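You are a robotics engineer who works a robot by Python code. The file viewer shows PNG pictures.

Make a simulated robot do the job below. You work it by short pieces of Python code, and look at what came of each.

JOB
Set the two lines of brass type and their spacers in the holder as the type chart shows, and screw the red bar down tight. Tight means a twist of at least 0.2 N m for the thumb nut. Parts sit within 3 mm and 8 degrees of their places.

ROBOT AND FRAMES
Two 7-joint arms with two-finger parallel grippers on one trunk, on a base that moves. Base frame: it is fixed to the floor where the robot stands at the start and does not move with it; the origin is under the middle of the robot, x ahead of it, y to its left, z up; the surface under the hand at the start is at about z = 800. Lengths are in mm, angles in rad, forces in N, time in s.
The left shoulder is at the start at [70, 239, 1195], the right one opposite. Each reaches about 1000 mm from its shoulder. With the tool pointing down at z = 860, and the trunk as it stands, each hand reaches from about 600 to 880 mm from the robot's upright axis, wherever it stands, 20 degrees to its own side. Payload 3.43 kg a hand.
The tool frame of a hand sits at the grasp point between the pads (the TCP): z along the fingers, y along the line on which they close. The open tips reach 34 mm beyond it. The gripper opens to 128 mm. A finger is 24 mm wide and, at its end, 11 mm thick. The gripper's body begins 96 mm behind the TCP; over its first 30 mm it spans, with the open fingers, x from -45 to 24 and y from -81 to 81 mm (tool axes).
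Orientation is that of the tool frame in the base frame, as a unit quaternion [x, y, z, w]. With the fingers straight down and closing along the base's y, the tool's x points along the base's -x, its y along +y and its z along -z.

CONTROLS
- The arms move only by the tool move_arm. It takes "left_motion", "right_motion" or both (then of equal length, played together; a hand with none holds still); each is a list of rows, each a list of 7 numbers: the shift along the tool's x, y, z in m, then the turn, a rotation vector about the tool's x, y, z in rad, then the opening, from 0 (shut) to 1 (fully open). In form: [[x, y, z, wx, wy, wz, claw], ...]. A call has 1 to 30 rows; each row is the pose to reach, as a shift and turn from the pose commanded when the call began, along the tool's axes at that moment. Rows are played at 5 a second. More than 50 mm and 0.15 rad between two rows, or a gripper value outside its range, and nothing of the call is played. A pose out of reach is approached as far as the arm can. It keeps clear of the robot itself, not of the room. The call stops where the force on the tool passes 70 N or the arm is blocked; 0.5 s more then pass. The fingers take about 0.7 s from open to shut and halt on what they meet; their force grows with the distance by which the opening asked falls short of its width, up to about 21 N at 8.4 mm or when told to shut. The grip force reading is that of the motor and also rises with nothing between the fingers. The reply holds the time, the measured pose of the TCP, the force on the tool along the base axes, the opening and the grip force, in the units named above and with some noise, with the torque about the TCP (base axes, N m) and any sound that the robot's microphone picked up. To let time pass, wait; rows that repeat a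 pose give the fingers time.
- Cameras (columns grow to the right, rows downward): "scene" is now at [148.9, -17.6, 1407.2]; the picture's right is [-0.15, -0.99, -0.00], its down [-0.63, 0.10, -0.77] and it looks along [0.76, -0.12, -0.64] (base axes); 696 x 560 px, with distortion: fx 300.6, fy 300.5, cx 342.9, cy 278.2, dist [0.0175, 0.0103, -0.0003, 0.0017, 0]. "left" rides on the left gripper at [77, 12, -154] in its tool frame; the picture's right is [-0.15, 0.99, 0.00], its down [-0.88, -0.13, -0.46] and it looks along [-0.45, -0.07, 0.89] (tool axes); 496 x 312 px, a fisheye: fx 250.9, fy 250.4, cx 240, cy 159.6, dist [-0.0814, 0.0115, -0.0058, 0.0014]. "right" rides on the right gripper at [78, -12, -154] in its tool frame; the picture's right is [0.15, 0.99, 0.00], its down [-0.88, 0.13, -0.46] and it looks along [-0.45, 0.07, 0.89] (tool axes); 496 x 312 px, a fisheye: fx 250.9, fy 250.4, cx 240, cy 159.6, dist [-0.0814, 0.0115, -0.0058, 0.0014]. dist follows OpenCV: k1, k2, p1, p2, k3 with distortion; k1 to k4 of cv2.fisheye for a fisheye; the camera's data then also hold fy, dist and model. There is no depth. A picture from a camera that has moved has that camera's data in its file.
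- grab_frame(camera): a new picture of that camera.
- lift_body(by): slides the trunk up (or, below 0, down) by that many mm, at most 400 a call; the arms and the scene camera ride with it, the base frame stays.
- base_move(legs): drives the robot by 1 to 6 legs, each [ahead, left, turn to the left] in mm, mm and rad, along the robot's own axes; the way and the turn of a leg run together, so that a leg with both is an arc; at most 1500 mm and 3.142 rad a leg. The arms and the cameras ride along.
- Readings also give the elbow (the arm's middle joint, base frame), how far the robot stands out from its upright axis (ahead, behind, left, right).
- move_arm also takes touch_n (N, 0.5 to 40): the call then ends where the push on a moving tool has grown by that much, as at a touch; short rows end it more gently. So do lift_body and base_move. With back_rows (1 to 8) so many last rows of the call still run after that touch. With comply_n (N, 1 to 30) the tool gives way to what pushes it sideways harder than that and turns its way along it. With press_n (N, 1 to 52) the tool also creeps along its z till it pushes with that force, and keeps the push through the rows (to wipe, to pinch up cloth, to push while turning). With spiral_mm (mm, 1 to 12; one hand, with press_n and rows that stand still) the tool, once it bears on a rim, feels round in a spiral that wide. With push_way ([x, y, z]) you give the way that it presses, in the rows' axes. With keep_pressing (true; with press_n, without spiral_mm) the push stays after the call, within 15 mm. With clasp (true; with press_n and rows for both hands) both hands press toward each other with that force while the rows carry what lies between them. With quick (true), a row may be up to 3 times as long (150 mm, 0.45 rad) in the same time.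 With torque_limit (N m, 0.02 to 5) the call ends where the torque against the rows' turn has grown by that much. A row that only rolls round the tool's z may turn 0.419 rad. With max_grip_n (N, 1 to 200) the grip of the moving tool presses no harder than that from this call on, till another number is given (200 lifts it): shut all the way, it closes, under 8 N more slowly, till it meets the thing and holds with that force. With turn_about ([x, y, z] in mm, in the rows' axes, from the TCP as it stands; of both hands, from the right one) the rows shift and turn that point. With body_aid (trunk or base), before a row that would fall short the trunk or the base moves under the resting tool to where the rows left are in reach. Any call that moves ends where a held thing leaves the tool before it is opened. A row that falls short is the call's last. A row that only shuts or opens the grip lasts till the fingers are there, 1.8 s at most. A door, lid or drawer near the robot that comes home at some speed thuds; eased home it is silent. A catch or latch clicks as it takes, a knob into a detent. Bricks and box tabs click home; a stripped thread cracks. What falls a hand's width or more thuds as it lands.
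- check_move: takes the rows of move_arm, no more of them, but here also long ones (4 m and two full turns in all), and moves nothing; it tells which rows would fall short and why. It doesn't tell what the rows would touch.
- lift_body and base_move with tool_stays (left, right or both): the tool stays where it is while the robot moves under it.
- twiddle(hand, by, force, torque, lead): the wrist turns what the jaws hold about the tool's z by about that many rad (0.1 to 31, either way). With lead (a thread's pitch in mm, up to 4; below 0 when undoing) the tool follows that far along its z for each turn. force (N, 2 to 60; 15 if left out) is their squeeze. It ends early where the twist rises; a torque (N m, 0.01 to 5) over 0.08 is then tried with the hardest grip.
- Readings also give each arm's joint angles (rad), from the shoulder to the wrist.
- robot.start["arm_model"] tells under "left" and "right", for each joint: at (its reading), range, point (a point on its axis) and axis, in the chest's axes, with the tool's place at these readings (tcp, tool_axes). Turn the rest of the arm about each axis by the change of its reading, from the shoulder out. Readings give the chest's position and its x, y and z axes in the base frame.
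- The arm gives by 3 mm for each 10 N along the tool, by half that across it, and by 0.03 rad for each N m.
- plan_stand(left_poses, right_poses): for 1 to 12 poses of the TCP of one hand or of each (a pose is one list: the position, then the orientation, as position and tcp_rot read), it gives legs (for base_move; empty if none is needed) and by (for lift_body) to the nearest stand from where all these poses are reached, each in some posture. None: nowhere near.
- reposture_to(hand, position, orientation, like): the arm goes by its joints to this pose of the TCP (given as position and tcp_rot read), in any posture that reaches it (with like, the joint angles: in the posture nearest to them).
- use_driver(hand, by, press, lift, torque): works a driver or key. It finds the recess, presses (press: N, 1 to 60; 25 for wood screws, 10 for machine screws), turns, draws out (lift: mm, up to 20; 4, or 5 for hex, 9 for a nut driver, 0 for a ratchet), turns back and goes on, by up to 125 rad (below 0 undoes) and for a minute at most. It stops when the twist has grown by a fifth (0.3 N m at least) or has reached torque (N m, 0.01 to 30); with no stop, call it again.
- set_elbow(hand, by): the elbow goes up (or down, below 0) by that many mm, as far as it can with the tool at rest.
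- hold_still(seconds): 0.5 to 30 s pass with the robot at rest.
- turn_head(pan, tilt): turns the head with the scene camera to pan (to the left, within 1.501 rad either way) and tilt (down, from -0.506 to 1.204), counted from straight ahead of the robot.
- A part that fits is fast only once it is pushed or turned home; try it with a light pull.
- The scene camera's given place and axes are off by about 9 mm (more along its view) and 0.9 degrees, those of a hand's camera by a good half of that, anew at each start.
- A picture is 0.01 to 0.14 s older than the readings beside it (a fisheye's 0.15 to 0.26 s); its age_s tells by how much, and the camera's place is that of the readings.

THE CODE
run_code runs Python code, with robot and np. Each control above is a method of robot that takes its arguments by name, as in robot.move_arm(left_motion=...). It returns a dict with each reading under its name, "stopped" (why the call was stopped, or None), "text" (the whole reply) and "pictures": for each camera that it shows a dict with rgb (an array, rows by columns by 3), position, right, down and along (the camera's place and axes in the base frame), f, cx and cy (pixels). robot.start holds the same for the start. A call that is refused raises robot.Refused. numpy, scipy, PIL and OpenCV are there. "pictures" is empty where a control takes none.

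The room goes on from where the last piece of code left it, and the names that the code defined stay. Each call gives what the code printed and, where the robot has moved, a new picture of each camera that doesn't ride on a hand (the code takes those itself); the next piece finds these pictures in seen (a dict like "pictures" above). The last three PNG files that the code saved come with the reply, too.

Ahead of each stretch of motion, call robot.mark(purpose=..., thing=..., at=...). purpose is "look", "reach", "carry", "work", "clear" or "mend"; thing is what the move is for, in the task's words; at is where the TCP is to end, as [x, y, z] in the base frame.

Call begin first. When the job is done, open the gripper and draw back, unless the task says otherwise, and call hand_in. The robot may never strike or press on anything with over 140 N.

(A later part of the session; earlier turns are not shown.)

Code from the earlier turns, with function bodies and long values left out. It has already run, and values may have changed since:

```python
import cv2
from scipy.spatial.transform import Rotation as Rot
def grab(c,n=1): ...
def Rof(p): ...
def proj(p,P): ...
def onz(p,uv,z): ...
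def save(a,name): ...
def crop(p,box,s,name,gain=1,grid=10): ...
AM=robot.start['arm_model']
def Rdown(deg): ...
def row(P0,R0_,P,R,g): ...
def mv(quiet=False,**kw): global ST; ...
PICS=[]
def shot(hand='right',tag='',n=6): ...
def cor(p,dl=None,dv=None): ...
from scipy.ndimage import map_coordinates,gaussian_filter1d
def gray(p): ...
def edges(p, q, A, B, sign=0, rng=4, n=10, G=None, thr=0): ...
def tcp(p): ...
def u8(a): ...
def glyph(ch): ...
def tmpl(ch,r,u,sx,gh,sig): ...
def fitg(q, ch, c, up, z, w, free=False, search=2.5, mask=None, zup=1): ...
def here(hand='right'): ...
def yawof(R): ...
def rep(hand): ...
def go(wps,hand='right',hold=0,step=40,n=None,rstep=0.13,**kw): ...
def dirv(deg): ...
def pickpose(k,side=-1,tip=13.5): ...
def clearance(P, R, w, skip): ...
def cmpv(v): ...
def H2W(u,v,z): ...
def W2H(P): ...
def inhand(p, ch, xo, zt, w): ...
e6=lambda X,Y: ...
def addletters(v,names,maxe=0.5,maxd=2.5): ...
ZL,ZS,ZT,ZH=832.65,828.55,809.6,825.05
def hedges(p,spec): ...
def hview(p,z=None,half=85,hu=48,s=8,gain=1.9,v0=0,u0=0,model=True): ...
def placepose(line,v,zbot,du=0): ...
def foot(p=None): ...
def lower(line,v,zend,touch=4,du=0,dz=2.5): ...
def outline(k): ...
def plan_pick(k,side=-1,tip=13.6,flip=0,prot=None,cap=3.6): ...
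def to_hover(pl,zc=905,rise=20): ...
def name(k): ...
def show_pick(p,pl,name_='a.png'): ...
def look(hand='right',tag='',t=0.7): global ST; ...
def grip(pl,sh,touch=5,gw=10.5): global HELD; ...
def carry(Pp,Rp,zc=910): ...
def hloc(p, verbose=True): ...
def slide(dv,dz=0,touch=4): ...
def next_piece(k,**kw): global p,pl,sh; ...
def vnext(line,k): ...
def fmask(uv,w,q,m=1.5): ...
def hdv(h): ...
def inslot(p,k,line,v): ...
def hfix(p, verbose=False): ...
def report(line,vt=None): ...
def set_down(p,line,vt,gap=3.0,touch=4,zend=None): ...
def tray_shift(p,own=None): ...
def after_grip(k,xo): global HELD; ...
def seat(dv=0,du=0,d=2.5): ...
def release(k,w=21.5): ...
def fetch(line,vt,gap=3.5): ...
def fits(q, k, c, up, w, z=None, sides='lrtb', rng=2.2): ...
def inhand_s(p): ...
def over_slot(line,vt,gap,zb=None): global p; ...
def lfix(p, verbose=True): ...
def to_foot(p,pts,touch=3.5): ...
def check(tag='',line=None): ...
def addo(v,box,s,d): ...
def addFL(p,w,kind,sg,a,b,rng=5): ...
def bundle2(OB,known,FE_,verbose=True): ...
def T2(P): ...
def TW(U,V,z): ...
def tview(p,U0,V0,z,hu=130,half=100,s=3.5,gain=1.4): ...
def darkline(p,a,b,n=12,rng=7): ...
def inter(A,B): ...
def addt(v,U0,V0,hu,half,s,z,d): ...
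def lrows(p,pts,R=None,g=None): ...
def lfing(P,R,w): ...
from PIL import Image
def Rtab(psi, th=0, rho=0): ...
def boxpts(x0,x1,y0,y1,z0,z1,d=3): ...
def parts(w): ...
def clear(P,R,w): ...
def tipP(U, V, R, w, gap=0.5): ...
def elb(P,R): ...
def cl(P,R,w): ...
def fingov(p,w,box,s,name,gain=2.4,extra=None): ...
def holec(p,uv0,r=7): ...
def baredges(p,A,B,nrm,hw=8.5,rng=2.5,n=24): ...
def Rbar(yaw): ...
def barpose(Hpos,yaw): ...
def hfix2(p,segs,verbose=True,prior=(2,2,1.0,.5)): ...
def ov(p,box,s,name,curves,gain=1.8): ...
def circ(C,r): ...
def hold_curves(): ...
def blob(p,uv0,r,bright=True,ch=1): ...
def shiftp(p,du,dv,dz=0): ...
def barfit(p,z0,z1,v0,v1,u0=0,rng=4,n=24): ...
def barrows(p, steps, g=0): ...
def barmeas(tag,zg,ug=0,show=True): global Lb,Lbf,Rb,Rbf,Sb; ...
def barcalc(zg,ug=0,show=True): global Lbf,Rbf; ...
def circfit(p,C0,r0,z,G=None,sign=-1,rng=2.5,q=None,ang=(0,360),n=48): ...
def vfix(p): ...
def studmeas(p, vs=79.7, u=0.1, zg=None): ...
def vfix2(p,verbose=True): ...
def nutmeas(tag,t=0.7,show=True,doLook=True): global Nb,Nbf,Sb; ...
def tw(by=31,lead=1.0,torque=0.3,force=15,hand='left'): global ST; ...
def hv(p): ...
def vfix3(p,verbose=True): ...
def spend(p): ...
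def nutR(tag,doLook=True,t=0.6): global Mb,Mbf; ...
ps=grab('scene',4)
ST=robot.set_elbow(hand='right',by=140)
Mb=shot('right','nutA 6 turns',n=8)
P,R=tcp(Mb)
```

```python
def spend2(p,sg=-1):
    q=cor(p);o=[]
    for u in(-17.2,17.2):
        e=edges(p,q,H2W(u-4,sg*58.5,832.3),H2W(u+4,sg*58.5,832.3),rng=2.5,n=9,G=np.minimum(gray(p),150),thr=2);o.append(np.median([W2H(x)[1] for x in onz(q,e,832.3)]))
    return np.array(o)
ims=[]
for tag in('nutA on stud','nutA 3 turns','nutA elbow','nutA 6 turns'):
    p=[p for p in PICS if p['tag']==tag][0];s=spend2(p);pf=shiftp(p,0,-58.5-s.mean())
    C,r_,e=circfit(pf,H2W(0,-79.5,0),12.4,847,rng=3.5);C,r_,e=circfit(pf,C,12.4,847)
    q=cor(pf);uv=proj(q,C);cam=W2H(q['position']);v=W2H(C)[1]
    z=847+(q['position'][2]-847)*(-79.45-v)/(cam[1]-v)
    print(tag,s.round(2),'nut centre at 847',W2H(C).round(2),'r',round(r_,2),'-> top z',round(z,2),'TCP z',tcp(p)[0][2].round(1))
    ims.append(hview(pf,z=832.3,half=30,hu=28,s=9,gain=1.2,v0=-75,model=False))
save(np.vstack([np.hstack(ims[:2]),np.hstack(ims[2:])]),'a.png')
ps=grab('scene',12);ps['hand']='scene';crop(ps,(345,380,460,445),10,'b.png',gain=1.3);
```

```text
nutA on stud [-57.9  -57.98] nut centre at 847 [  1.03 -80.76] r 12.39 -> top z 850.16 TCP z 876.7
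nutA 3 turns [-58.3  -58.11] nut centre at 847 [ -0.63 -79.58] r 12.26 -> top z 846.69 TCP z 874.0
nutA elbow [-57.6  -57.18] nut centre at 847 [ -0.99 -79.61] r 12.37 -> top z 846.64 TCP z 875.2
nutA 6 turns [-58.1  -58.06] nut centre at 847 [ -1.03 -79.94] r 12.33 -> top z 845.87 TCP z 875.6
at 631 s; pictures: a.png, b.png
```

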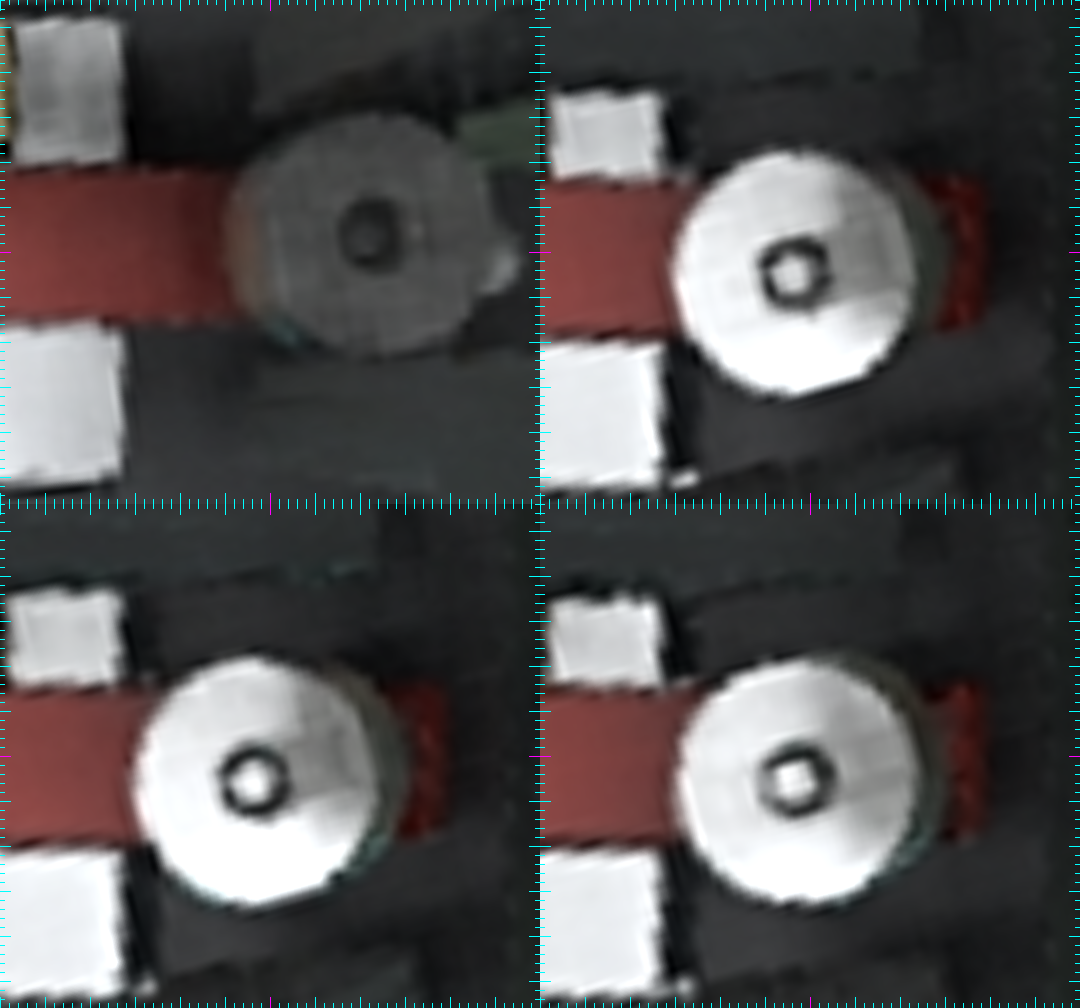

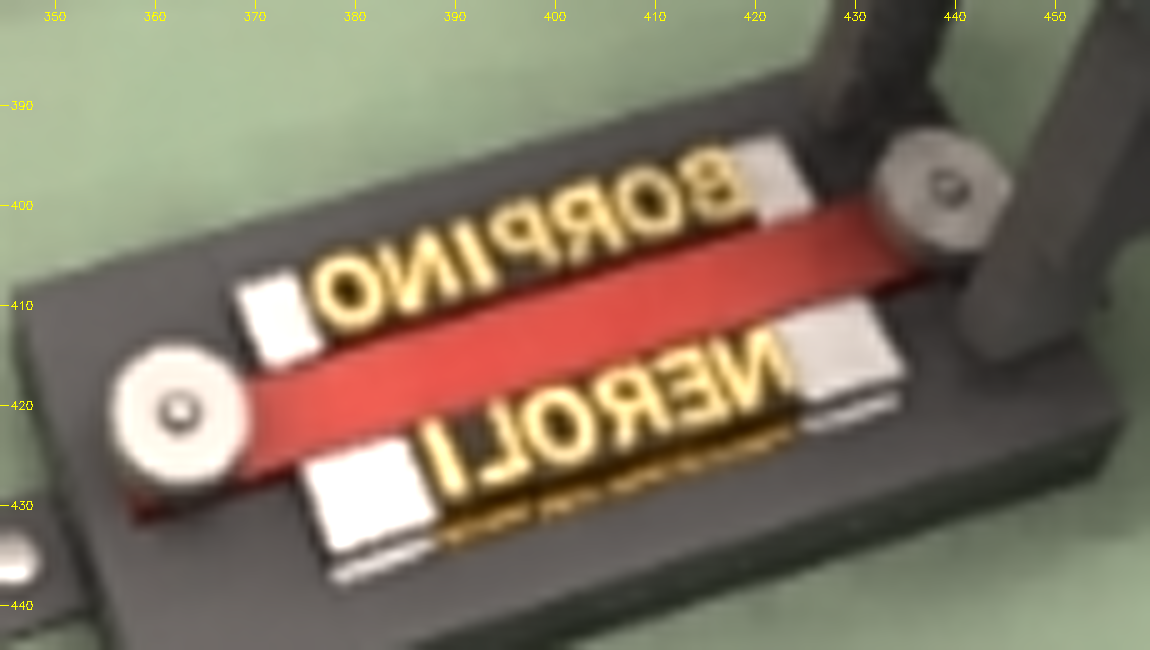

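```python
P,R=tcp(Mb);X=P+R@[0,0,29.7];C,r_,e=circfit(Mb,X,12.45,X[2]);print(C,r_)
T=np.r_[C[:2],C[2]+27]   # nut top 27 mm beyond the TCP
robot.mark(purpose='mend',thing='thumb nut',at=[float(x) for x in T])
y0=yawof(R);fr=np.array([.04,.14,.27,.40,.53,.66,.79,.91,.98,1])
tilt=Rot.from_matrix(R@Rdown(y0).T).as_rotvec()
rows=[]
for f in fr:
    k=min(1,f*1.6);Rn=Rot.from_rotvec(tilt*(1-k)).as_matrix()@Rdown(y0+(98-y0)*f)
    Cn=(P+R@[0,0,27])*(1-k)+C*k
    rows.append(row(P,R,Cn-Rn@[0,0,27],Rn,39/128))
print(np.round(rows,4)[[0,1,-1]])
# rows that also shift or lean may turn 0.15 rad only: resample
rows=[]
N=23
for i in range(1,N+1):
    t=i/N;f=0.85*t+0.15*(1-np.cos(np.pi*t))/2;k=min(1,f*1.3)
    Rn=Rot.from_rotvec(tilt*(1-k)).as_matrix()@Rdown(y0+(98-y0)*f);Cn=(P+R@[0,0,27])*(1-k)+C*k
    rows.append(row(P,R,Cn-Rn@[0,0,27],Rn,39/128))
print(robot.check_move(right_motion=rows)['text'][:200])
r=mv(right_motion=rows);print(r['right_joint angles'],r['right_elbow'])
def nutR2(tag,t=0.6,doLook=True,show=True):
    global Mb,Mbf
    Mb=look('right',tag,t) if doLook else shot('right',tag,n=8)
    s=spend2(Mb);Mbf=shiftp(Mb,0,-58.5-s.mean());P,R=tcp(Mbf)
    C,r_,e=circfit(Mbf,P+R@[0,0,27],12.4,845,rng=3.5);C,r_,e=circfit(Mbf,C,12.4,845)
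    q=cor(Mbf);cam=W2H(q['position']);v=W2H(C)[1];z=845+(q['position'][2]-845)*(-79.45-v)/(cam[1]-v)
    C2,r2,e2=circfit(Mbf,C,12.4,z)
    print(tag,'ends',s.round(2),'top z',round(z,2),'r',round(r2,2),round(e2,2),'in tool',(R.T@(C2-P)).round(2),'TCP z',P[2].round(1),'tilt',(R[:2,2]*1000).round(1),'yaw',round(yawof(R),1))
    if show: ov(Mbf,(190,95,300,175),9,'a.png',hold_curves()+[(circ(C2,r2),(255,0,255))],gain=1.7)
    return R.T@(C2-P)
nutR2('nutA back')
```

```text
[ 513.97 -551.75  845.89] 12.392243741551892
[[-0.    0.    0.    0.    0.   -0.12  0.3 ]
 [-0.    0.    0.   -0.    0.01 -0.42  0.3 ]
 [-0.    0.    0.   -0.04  0.01 -3.03  0.3 ]]
every row is in reach
right t 636.0 P [ 516.09 -552.11  872.12] yaw 97.84 z [-0.0025, 0.0004] F [-0.6, -0.5, 0.1] T [-0.03, -0.03, 0.03] w 39.4 gf 0.1 stopped: None
[1.1, 0.941, -1.281, 2.307, -1.841, 1.677, -0.394] [394.0, -869.2, 1085.1]
nutA back ends [-59.35 -59.35] top z 846.34 r 12.43 0.21 in tool [-0.26 -0.05 25.87] TCP z 872.2 tilt [-3.3  0.2] yaw 97.8
at 637 s; pictures: scene, a.png
```

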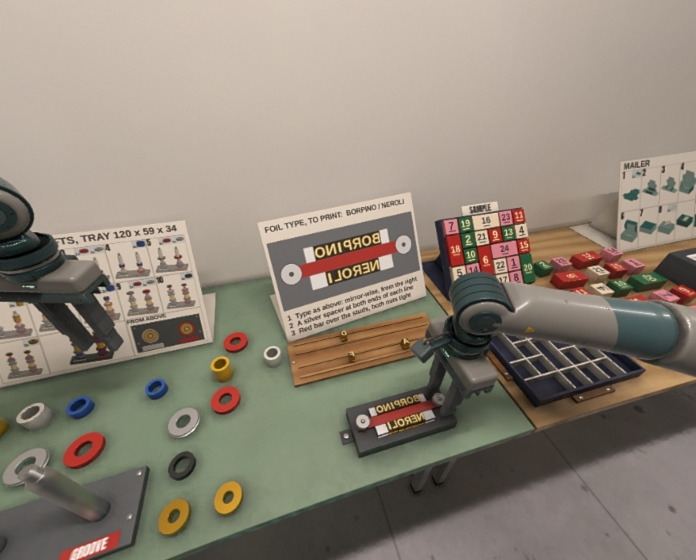

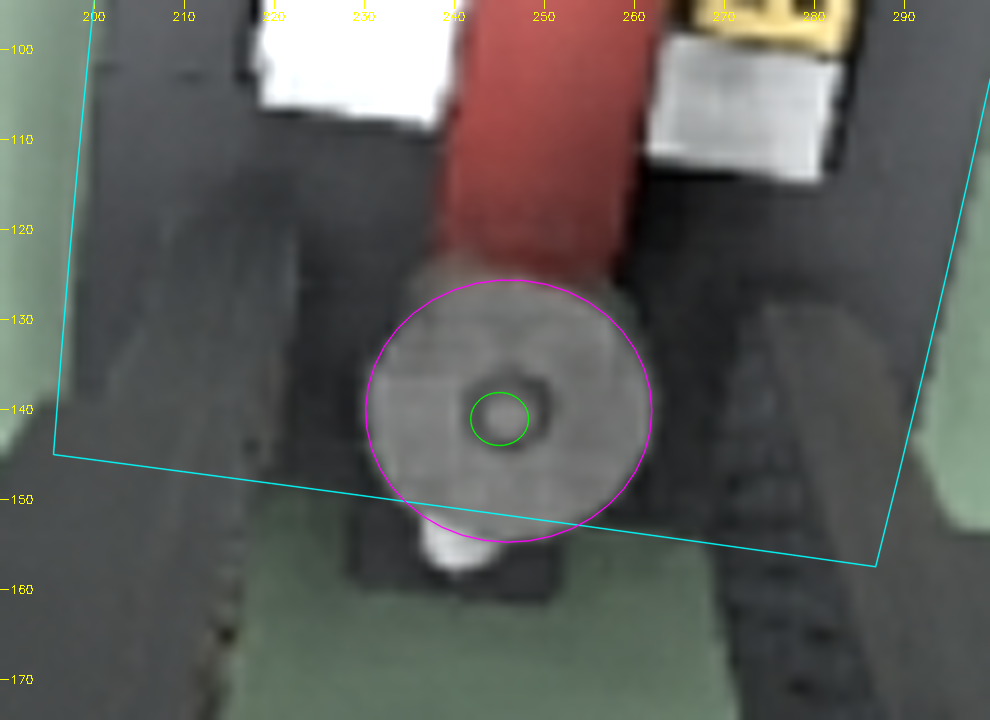

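```python
robot.mark(purpose='work',thing='thumb nut',at=[516.,-552.,869.5])
def prof(A,mx=.40):
    n=int(np.ceil(abs(A)/mx))+1
    w=np.ones(n);w[0]=.35;w[-1]=.45
    while (abs(A)*w/w.sum()).max()>mx+.01 or abs(A)*w[0]/w.sum()>.145:
        n+=1;w=np.ones(n);w[0]=.35;w[-1]=.45
    return np.cumsum(A*w/w.sum())
GS=19.5/128;GO=33/128
def stroke(A,tl=0.12,mx=.40,g=GS):
    rows=[[0,0,0,0,0,0,g]]+[[0,0,0,0,0,float(a),g] for a in prof(A,mx)]
    r=mv(right_motion=rows,torque_limit=tl);print('   q7',r['right_joint angles'][6],'q6',r['right_joint angles'][5],'elbow z',r['right_elbow'][2]);return r
def back(A,dz=0.5,d=(0,0)):
    rows=[[0,0,0,0,0,0,GO]]+[[d[0]/1000,d[1]/1000,dz/1000,0,0,-float(a),GO] for a in prof(A)]
    return mv(right_motion=rows)
r=stroke(2.0)
if r['stopped'] is None:
    back(3.0,dz=0.2);r=stroke(3.0)
if r['stopped'] is None:
    back(3.0,dz=0.4);r=stroke(3.0)
if r['stopped'] is None:
    back(3.0,dz=0.4)
Mb=look('right','nutA 3 strokes',t=0.5);P,R=tcp(Mb);print(yawof(R),P,R[:2,2]*1000)
for tz in(24,26,28):
    X=P+R@[0,0,tz];C,r_,e=circfit(Mb,X,12.45,X[2],rng=3.5);print(W2H(C).round(2),round(C[2],2),round(r_,2),round(e,2),'in tool',(R.T@(C-P)).round(2))
ov(Mb,(190,95,300,175),9,'a.png',hold_curves(),gain=1.3);
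```

```text
right t 638.0 P [ 513.62 -550.59  872.1 ] yaw 89.15 z [0.0038, -0.0034] F [0.4, -0.1, 0.1] T [0.01, -0.01, -0.02] w 24.6 gf 12.1 stopped: stopped in row 4 (right hand): the torque grew by the amount asked; the commanded pose is now the measured one
   ['stopped in row 4 (right hand): the torque grew by the amount asked; the commanded pose is now the measured one']
   q7 -0.239 q6 1.695 elbow z 1079.5
89.25737143051249 [ 513.59 -550.61  872.13] [ 3.91 -3.68]
[ -1.6  -78.88] 848.13 12.24 0.25 in tool [-0.97 -0.16 24.  ]
[ -1.59 -79.79] 846.13 12.38 0.24 in tool [-1.86 -0.02 26.01]
[ -1.55 -80.67] 844.13 12.53 0.26 in tool [-2.71  0.15 28.01]
at 638 s; pictures: scene, a.png
```

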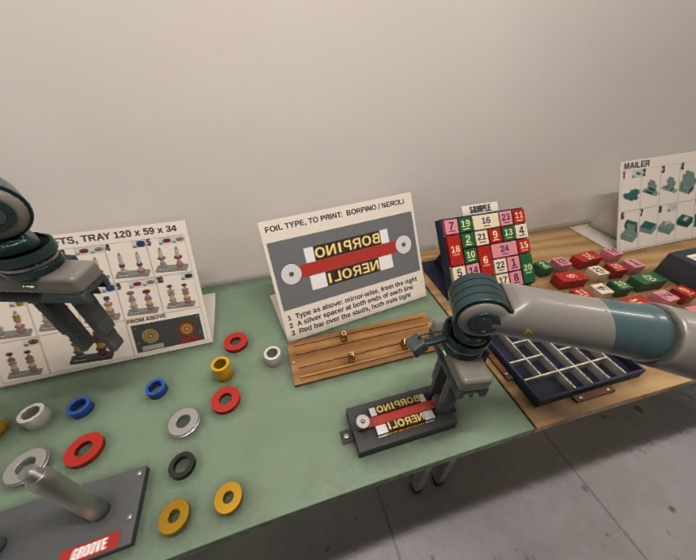

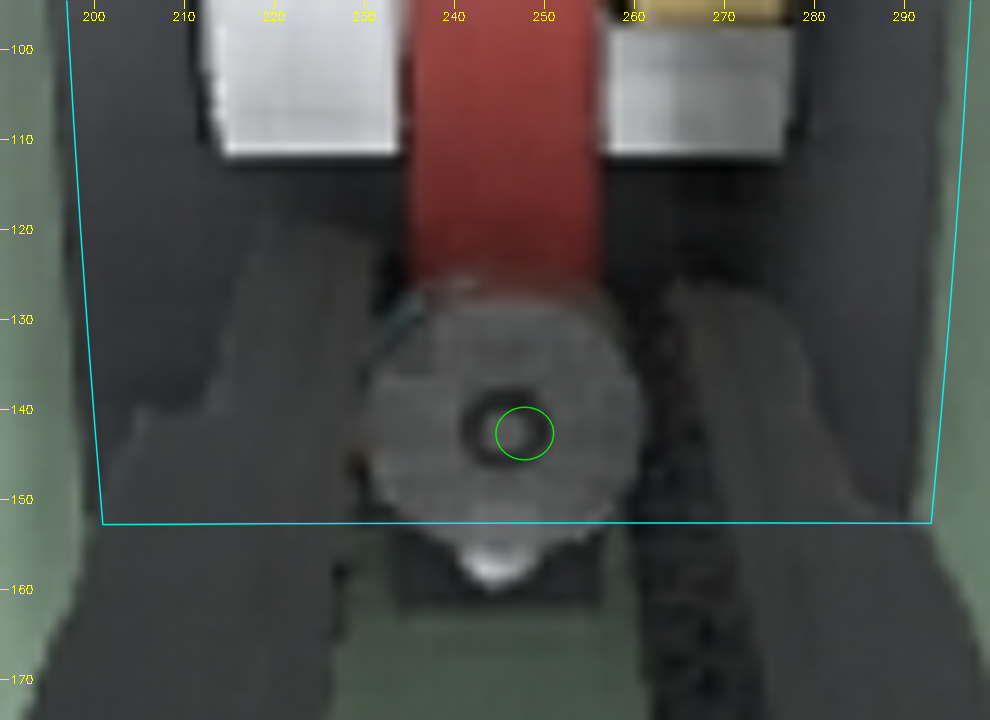

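```python
ims=[]
for tag in('nutB 2 turns','nutB 7 turns','nutB more','nutA 3 turns','nutA 6 turns','nutA back'):
    p=[p for p in PICS if p['tag']==tag][0];P,R=tcp(p);X=P+R@[0,0,27.5]
    C,r_,e=circfit(p,X,12.4,X[2],rng=3.5);C,r_,e=circfit(p,C,12.4,X[2]);q=cor(p);c=proj(q,C)[0]
    x0,y0=int(c[0])-22,int(c[1])-28
    g=170/np.percentile(p['rgb'][int(c[1])-10:int(c[1])+10,int(c[0])-10:int(c[0])+10,1],75)
    a=crop(p,(x0,y0,x0+45,y0+48),9,None,gain=g,grid=0)
    for dz,col in((0,(255,0,255)),(-12,(0,255,255))):
        uv=(proj(q,circ(C+[0,0,dz],r_))-[x0,y0]+.5)*9;cv2.polylines(a,[(uv*16).round().astype(np.int32)],False,col,1,cv2.LINE_AA,4)
    for dz in(0,2,4):
        uv=((proj(q,C+[0,0,dz])[0]-[x0,y0]+.5)*9).round().astype(int);cv2.circle(a,tuple(map(int,uv)),1,(255,0,0),-1)
    cv2.putText(a,tag,(5,15),0,.5,(255,255,0),1);ims.append(a)
save(np.vstack([np.hstack(ims[:3]),np.hstack(ims[3:])]),'a.png')
```

```text
at 638 s; pictures: a.png
```

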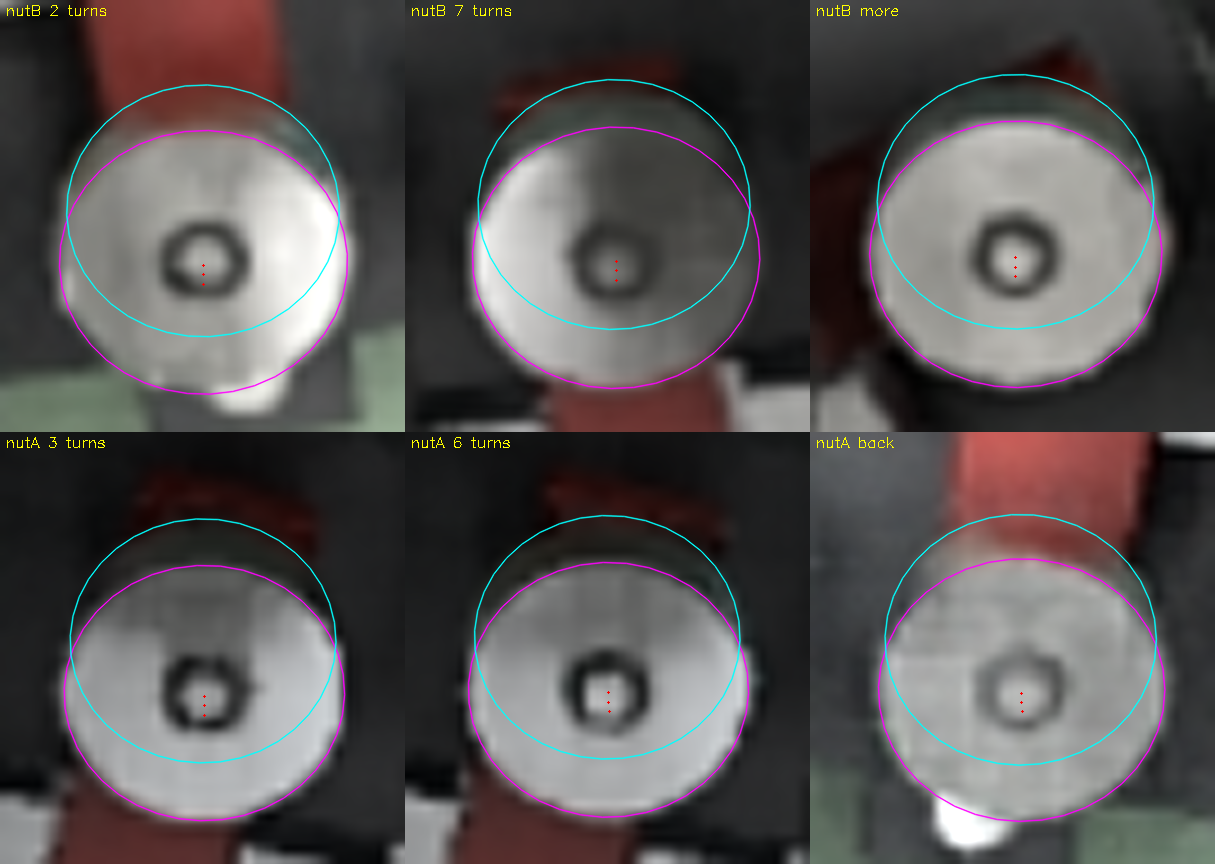

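```python
def prof_u(p,v0,v1,z,u0=-60,u1=50,du=.25):
    q=cor(p);us=np.arange(u0,u1,du);vs=np.linspace(v0,v1,25)
    X=np.array([[H2W(u,v,z) for u in us] for v in vs]).reshape(-1,3);uv=proj(q,X)
    return us,np.stack([map_coordinates(p['rgb'][...,c],[uv[:,1],uv[:,0]],order=3).reshape(len(vs),-1).mean(0) for c in range(3)],1)
import matplotlib;matplotlib.use('Agg');import matplotlib.pyplot as plt
Sn=grab('scene',25);Sn['hand']='scene'
fig,ax=plt.subplots(4,1,figsize=(12,12))
for a,(v0,v1) in zip(ax,((60.5,64),(48,56),(-30,30),(-56,-50))):
    us,c=prof_u(Sn,v0,v1,ZH)
    for k,col in enumerate('rgb'): a.plot(us,c[:,k],col)
    a.set_xticks(np.arange(-60,51,5));a.grid();a.set_title(f'v {v0}..{v1}')
plt.tight_layout();plt.savefig('a.png',dpi=85);plt.close()
print(W2H(cor(Sn)['position']),cor(Sn)['position'][2])
```

```text
Traceback (most recent call last):
  File "code153", line 5, in <module>
    import matplotlib;matplotlib.use('Agg');import matplotlib.pyplot as plt
    ^^^^^^^^^^^^^^^^^
ModuleNotFoundError: No module named 'matplotlib'
at 638 s; pictures: none, as the robot has not moved
```

```python
def plot(us,c,title,W=1200,H=240,ymax=255,step=5):
    im=np.full((H,W,3),255,np.uint8);X=lambda u:((u-us[0])/(us[-1]-us[0])*(W-1))
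    for u in np.arange(np.ceil(us[0]/step)*step,us[-1],step):
        cv2.line(im,(int(X(u)),0),(int(X(u)),H),(215,215,215),1);cv2.putText(im,'%g'%u,(int(X(u))+2,H-4),0,.38,(0,0,0),1)
    for k,col in enumerate(((220,0,0),(0,160,0),(0,0,220))):
        cv2.polylines(im,[(np.c_[X(us),H-15-c[:,k]/ymax*(H-20)]*16).astype(np.int32)],False,col,1,cv2.LINE_AA,4)
    cv2.putText(im,title,(5,14),0,.5,(0,0,0),1);return im
Sn=grab('scene',25);Sn['hand']='scene'
save(np.vstack([plot(*prof_u(Sn,v0,v1,ZH),f'v {v0}..{v1}') for v0,v1 in((60.5,64),(48,56),(-30,30),(-56,-50))]),'a.png')
print(W2H(cor(Sn)['position']),cor(Sn)['position'][2])
save(hview(Sn,z=ZH,half=115,hu=60,s=5,gain=1.3,u0=-5,model=False),'b.png')
```

```text
[-241.3   191.92] 1406.487357568787
at 638 s; pictures: a.png, b.png
```

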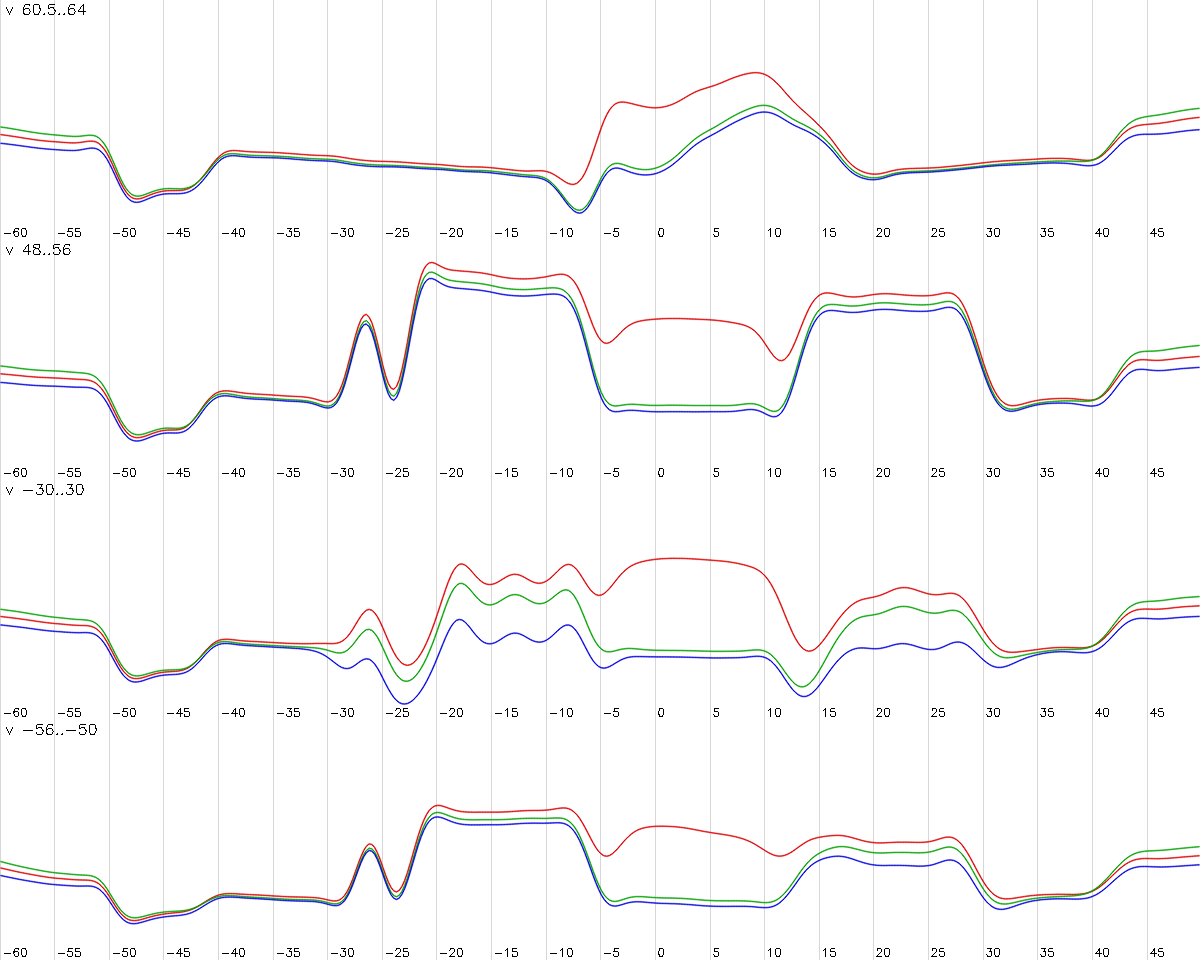

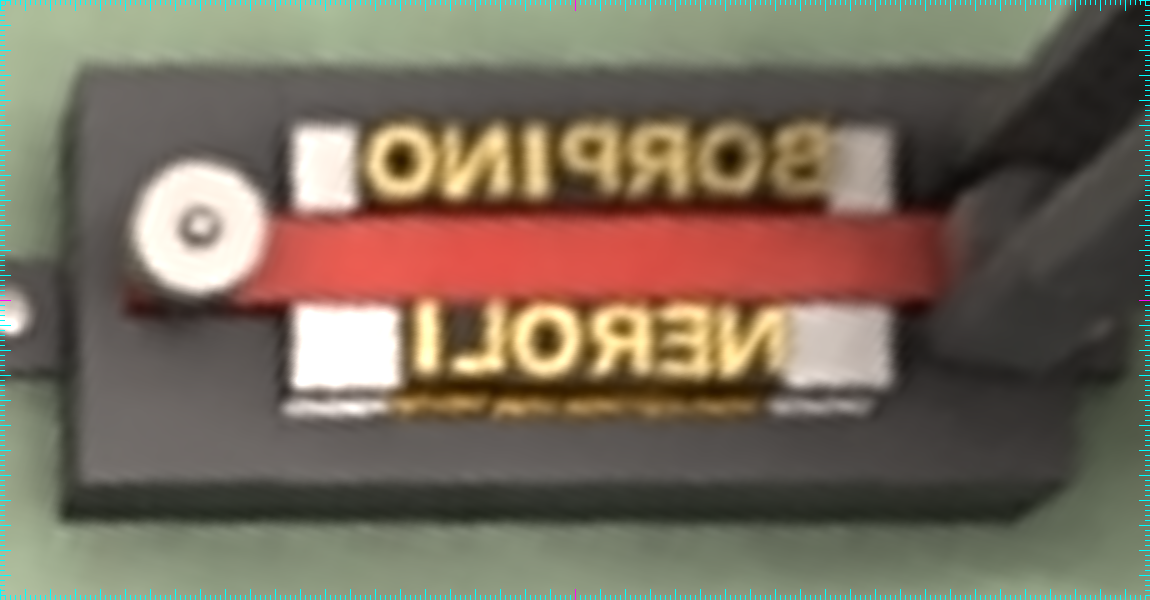

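```python
def sideview(p,C,half=22,s=12,zlo=-6,zhi=26,gain=None):
    # resample on the upright plane through C that faces the camera
    q=cor(p);d=q['position']-C;el=np.degrees(np.arctan2(d[2],np.hypot(*d[:2])));h=np.r_[d[:2],0];h/=np.linalg.norm(h);rt=np.cross([0,0,1],h);up=np.cross(d/np.linalg.norm(d),rt)
    a,b=np.meshgrid(np.arange(-half,half,1/s),np.arange(half,-half,-1/s));X=C+a[...,None]*rt+b[...,None]*up;uv=proj(q,X.reshape(-1,3))
    im=np.stack([map_coordinates(p['rgb'][...,c],[uv[:,1],uv[:,0]],order=3) for c in range(3)],1).reshape(a.shape+(3,))
    g=gain or 200/max(np.percentile(im,97),20);im=u8(im*g).copy()
    def T(Y):
        w=Y-q['position'];n=d/np.linalg.norm(d);t=((C-q['position'])@n)/(w@n);Z=q['position']+w*t[:,None]-C;return np.c_[(Z@rt+half)*s,(half-Z@up)*s]
    return im,el,np.linalg.norm(d),T
ims=[]
for p in PICS:
    if p['hand']!='left' or p['tag'] not in('left rest','on the way to the bar','over bar','over gap again','L6','L7','L9','L10','L11'): continue
    C=np.array([567.9,14.3,806.]);uv=proj(cor(p),C)[0]
    if not(5<uv[0]<491 and 5<uv[1]<307): continue
    im,el,dist,T=sideview(p,C,half=25,s=8)
    cv2.putText(im,f"{p['tag'][:8]} el{el:.0f} d{dist:.0f}",(4,14),0,.5,(255,255,0),1);ims.append(im);print(p['tag'],uv.round(0),round(el),round(dist))
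while len(ims)%3: ims.append(ims[0]*0)
save(np.vstack([np.hstack(ims[i:i+3]) for i in range(0,len(ims),3)]),'a.png')
```

```text
left rest [245. 101.] 76 489
on the way to the bar [398. 120.] 49 443
over bar [455. 177.] 31 450
over gap again [471. 179.] 26 437
L6 [471. 179.] 26 437
L7 [455. 271.] 26 476
L9 [433. 273.] 23 488
L10 [435. 272.] 22 487
L11 [430. 249.] 28 487
at 638 s; pictures: a.png
```

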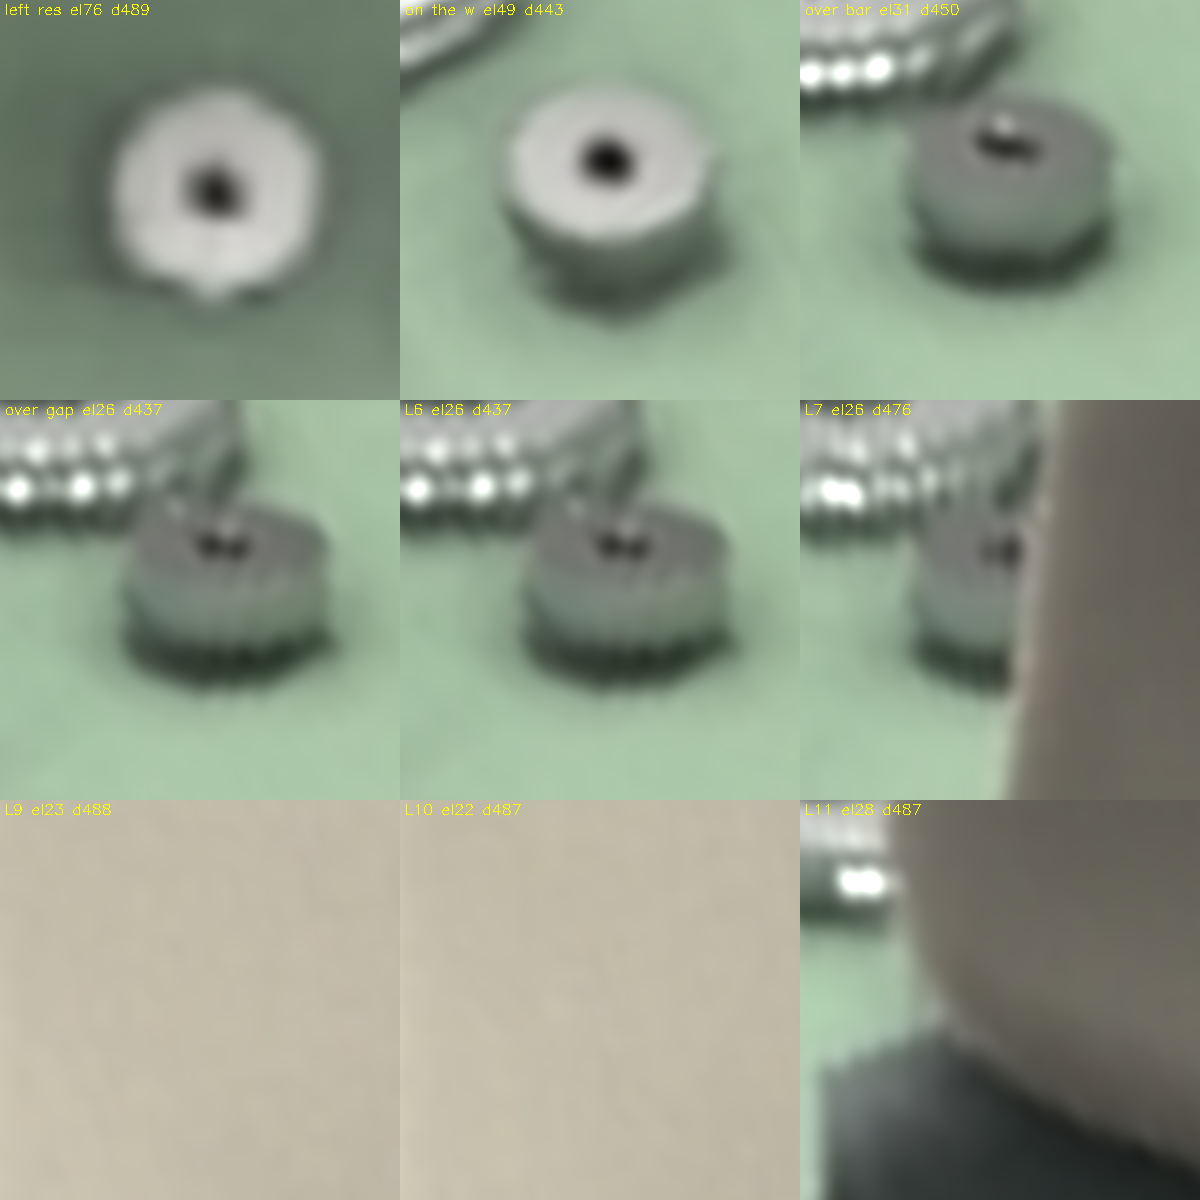

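```python
rows=[[0,0,0,0,0,0,0]]+[[0,0,0,0,0,0.04*i,0] for i in range(1,29)]
r=mv(right_motion=rows,torque_limit=0.3,turn_about=[-1.6,0,26.],max_grip_n=200)
print('\n'.join(l for l in r['text'].split('\n') if not l.startswith(('left','chest','head','trunk','stands','robot'))))
```

```text
right t 646.8 P [ 515.82 -552.44  871.61] yaw 25.65 z [0.0076, 0.0023] F [-0.3, 0.8, 0.5] T [0.02, -0.01, 0.24] w 24.4 gf 20.8 stopped: None
clock: 646.8
right_position: [516.0, -551.3, 873.0]
right_tcp_rot: [0.975, 0.221, 0.005, 0.0]
right_wrist_force: [-0.3, 0.8, 0.5]
right_torque: [0.02, -0.01, 0.24]
right_grip_width: 24.4
right_finger_force: 20.8
right_joint angles: [1.005, 0.923, -1.164, 2.311, -1.869, 1.742, 0.846]
right_elbow: [386.0, -863.0, 1059.3]
right joints allow a turn about the tool's z of: [2.269, -3.84]
at 647 s; pictures: scene
```

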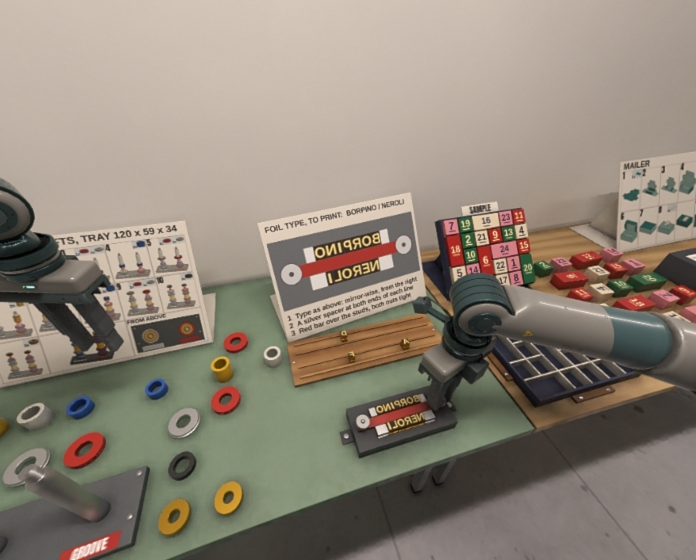

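```python
ST=robot.hold_still(seconds=0.5);print(ST['right_torque'],ST['right_mean force'])
Mb=shot('right','nutA tight 1',n=8);P,R=tcp(Mb);X=P+R@[0,0,26];C,r_,e=circfit(Mb,X,12.45,X[2],rng=3.5);c=R.T@(C-P);print('in tool',c.round(2),round(r_,2))
ov(Mb,(190,95,300,175),9,'a.png',hold_curves(),gain=1.5)
rows=[[0,0,0,0,0,0.04*i,0] for i in range(1,26)]
r=mv(right_motion=rows,torque_limit=0.1,turn_about=[float(c[0]),0,26.])
print(r['right_torque'],r['right_joint angles'])
```

```text
[-0.13, -0.02, 0.14] [-0.49, 1.28, 0.22]
in tool [ 0.38 -0.77 26.  ] 13.52
right t 648.1 P [ 515.79 -551.08  871.77] yaw 24.17 z [0.0044, 0.0034] F [0.2, -0.2, -1.1] T [0.03, -0.01, -0.12] w 24.7 gf 21.1 stopped: stopped in row 3 (right hand): the torque grew by the amount asked; the commanded pose is now the measured one
   ['stopped in row 3 (right hand): the torque grew by the amount asked; the commanded pose is now the measured one']
[0.03, -0.01, -0.12] [1.002, 0.922, -1.161, 2.309, -1.866, 1.745, 0.871]
at 648 s; pictures: scene, a.png
```

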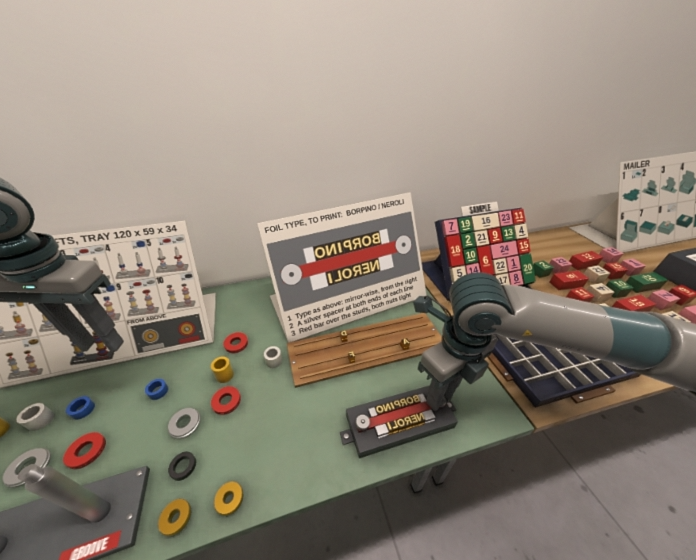

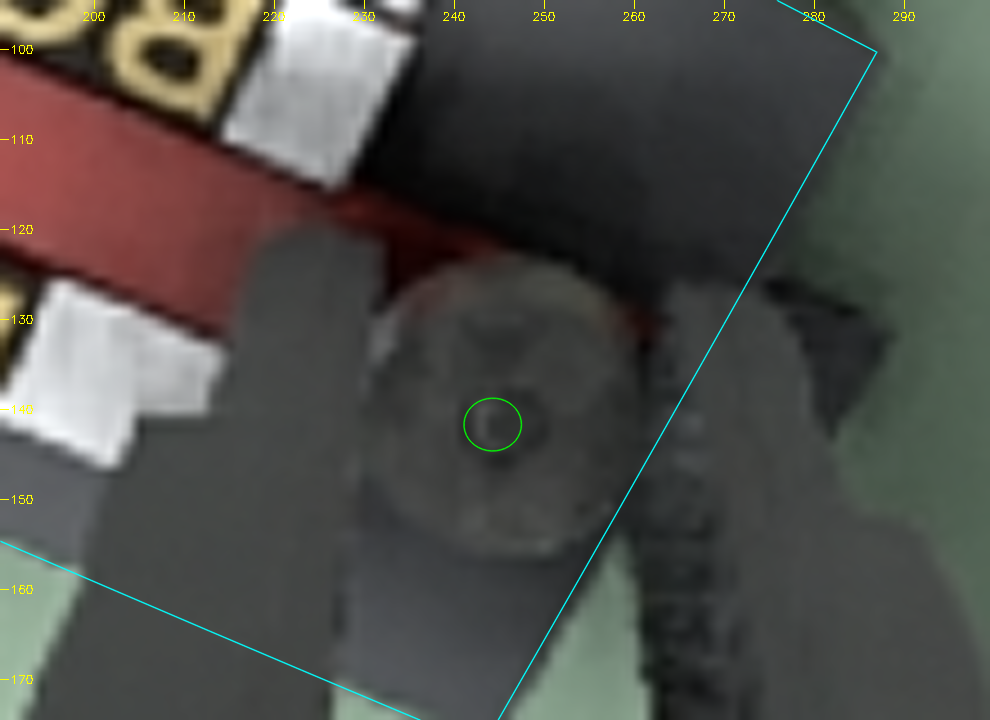

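```python
rows=[[0,0,0,0,0,0.05*i,0] for i in range(1,23)]
r=mv(right_motion=rows,torque_limit=0.43,turn_about=[-1.5,0,26.])
print(r['right_torque'],r['right_joint angles'],r['right_elbow'])
print([l for l in r['text'].split('\n') if not l.startswith(('left','right','chest','head','trunk','stands','robot','clock'))])
```

```text
right t 654.1 P [ 514.3 -554.6  873.2] yaw -37.86 z [0.006, 0.0056] F [-0.1, 1.5, 1.5] T [0.01, 0.0, 0.29] w 24.7 gf 21.3 stopped: None
[0.01, 0.0, 0.29] [0.979, 0.92, -1.124, 2.313, -1.866, 1.761, 1.944] [383.7, -861.5, 1052.9]
[]
at 654 s; pictures: scene
```

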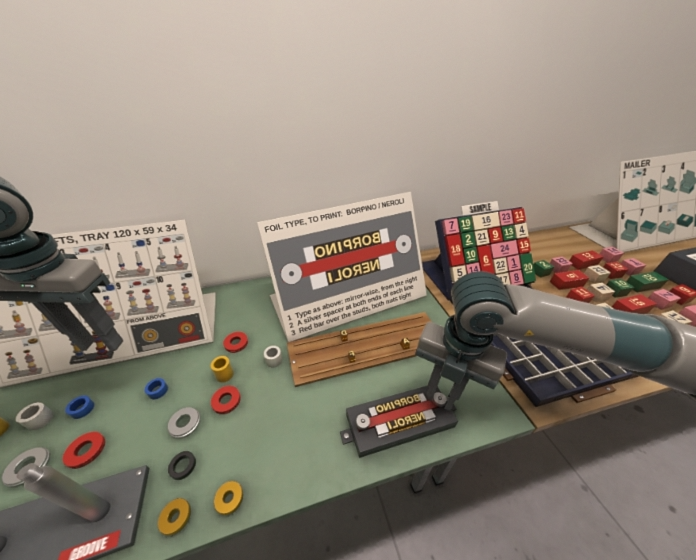

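```python
P,R=here('right')
robot.mark(purpose='clear',thing='thumb nut',at=[float(P[0]),float(P[1]),895.])
r=mv(right_motion=[[0,0,0,0,0,0,35/128]])
P,R=here('right');y0=yawof(R);sL=H2W(0,79.7,0)
robot.mark(purpose='reach',thing='thumb nut',at=[float(sL[0]),float(sL[1]),873.])
g=38/128
r=go([(P+[0,0,20],R,g),(H2W(0,-40,900),Rdown(y0+40),g),(H2W(0,55,899),Rdown(y0+112),g),(sL+[0,0,888],Rdown(98),g)],hand='right',rstep=0.135)
print(r['right_joint angles'])
Mb=look('right','left nut check',t=0.6);P,R=tcp(Mb);print(P)
for z in(844,846.3,848.5):
    C,r_,e=circfit(Mb,sL,12.45,z,rng=4);C,r_,e=circfit(Mb,C,12.45,z);print(W2H(C).round(2),round(C[2],2),round(r_,2),round(e,2),'in tool',(R.T@(C-P)).round(2))
ov(Mb,(190,85,300,175),9,'a.png',hold_curves(),gain=1.3);
```

```text
right t 654.6 P [ 516.03 -554.84  871.92] yaw -38.49 z [0.0048, 0.0062] F [0.5, -0.7, 0.0] T [0.01, 0.01, 0.0] w 34.5 gf 0.0 stopped: None
right t 659.8 P [ 492.48 -393.44  887.01] yaw 97.84 z [0.0059, -0.0089] F [0.0, 0.3, -0.8] T [0.01, 0.04, -0.01] w 37.9 gf 0.0 stopped: None
[1.285, 0.525, -1.482, 2.3, -1.803, 1.702, 0.044]
[ 492.56 -393.44  887.01]
[ 0.42 78.99] 844.0 12.56 0.19 in tool [-1.31  0.01 43.03]
[ 0.24 79.94] 846.3 12.43 0.22 in tool [-0.39 -0.17 40.72]
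[ 0.09 80.85] 848.5 12.29 0.19 in tool [ 0.5  -0.32 38.51]
at 660 s; pictures: scene, a.png
```

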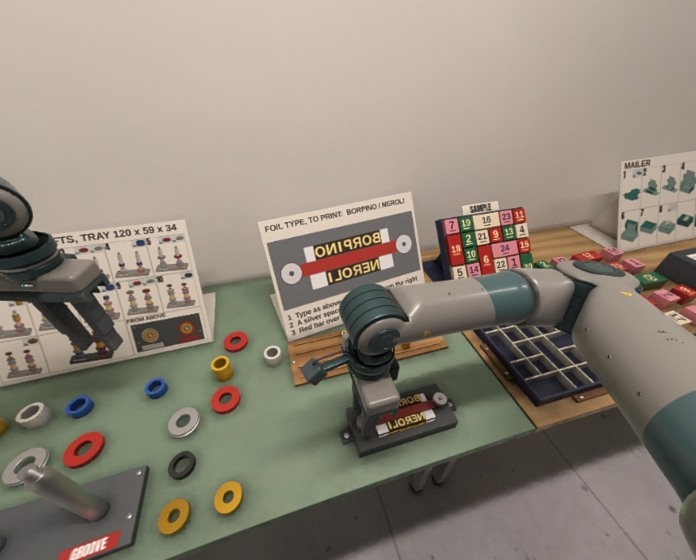

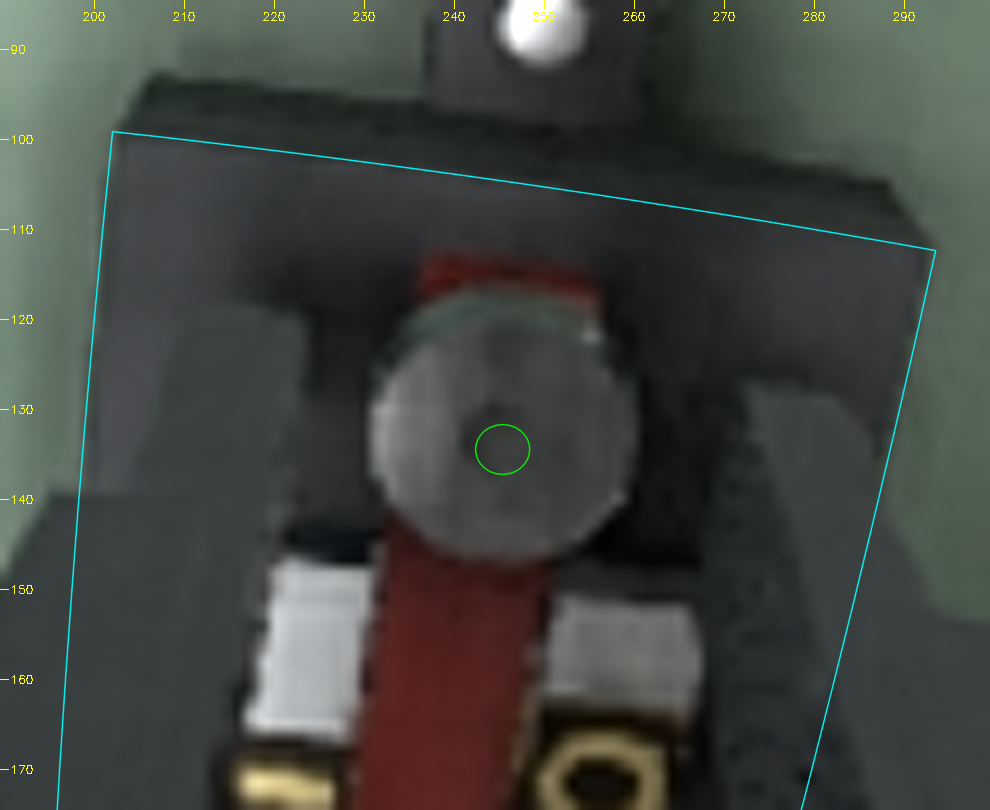

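```python
P,R=tcp(Mb);C,_,_=circfit(Mb,sL,12.45,846.3)
rows=[row(P,R,np.r_[C[:2],z],Rdown(98),33/128) for z in(882,877,873.5,872)]
r=mv(right_motion=rows,touch_n=4)
assert r['stopped'] is None
robot.mark(purpose='work',thing='thumb nut',at=[float(C[0]),float(C[1]),872.])
rows=[[0,0,0,0,0,0,0]]+[[0,0,0,0,0,0.04*i,0] for i in range(1,19)]
r=mv(right_motion=rows,torque_limit=0.32)
print(r['right_torque'],r['right_joint angles'])
print([l for l in r['text'].split('\n') if not l.startswith(('left','right','chest','head','trunk','stands','robot','clock'))])
```

```text
right t 661.5 P [ 491.02 -395.1   872.21] yaw 97.90 z [-0.0027, -0.001] F [0.4, 0.2, -0.3] T [-0.03, -0.02, -0.02] w 32.6 gf 0.1 stopped: None
right t 667.2 P [ 492.6  -393.99  872.26] yaw 57.17 z [0.0007, 0.0002] F [-0.1, -0.2, 0.3] T [0.02, -0.02, 0.07] w 24.7 gf 20.7 stopped: None
[0.02, -0.02, 0.07] [1.199, 0.531, -1.435, 2.29, -1.855, 1.735, 0.717]
[]
at 667 s; pictures: scene
```

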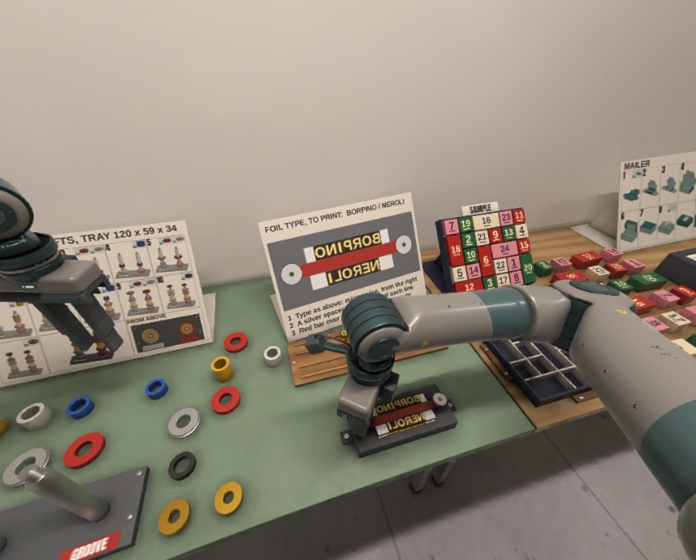

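```python
rows=[[0,0,0,0,0,0.05*i,0] for i in range(1,23)]
r=mv(right_motion=rows,torque_limit=0.18)
print(r['right_torque'],r['right_joint angles'])
print([l for l in r['text'].split('\n') if not l.startswith(('left','right','chest','head','trunk','stands','robot','clock'))])
```

```text
right t 668.5 P [ 492.5  -393.18  873.11] yaw 49.16 z [0.001, 0.0037] F [0.6, 0.5, -0.4] T [0.02, 0.02, -0.14] w 24.6 gf 21.0 stopped: stopped in row 4 (right hand): the torque grew by the amount asked; the commanded pose is now the measured one
   ['stopped in row 4 (right hand): the torque grew by the amount asked; the commanded pose is now the measured one']
[0.02, 0.02, -0.14] [1.185, 0.531, -1.419, 2.292, -1.859, 1.747, 0.852]
['stopped in row 4 (right hand): the torque grew by the amount asked; the commanded pose is now the measured one']
at 668 s; pictures: scene
```

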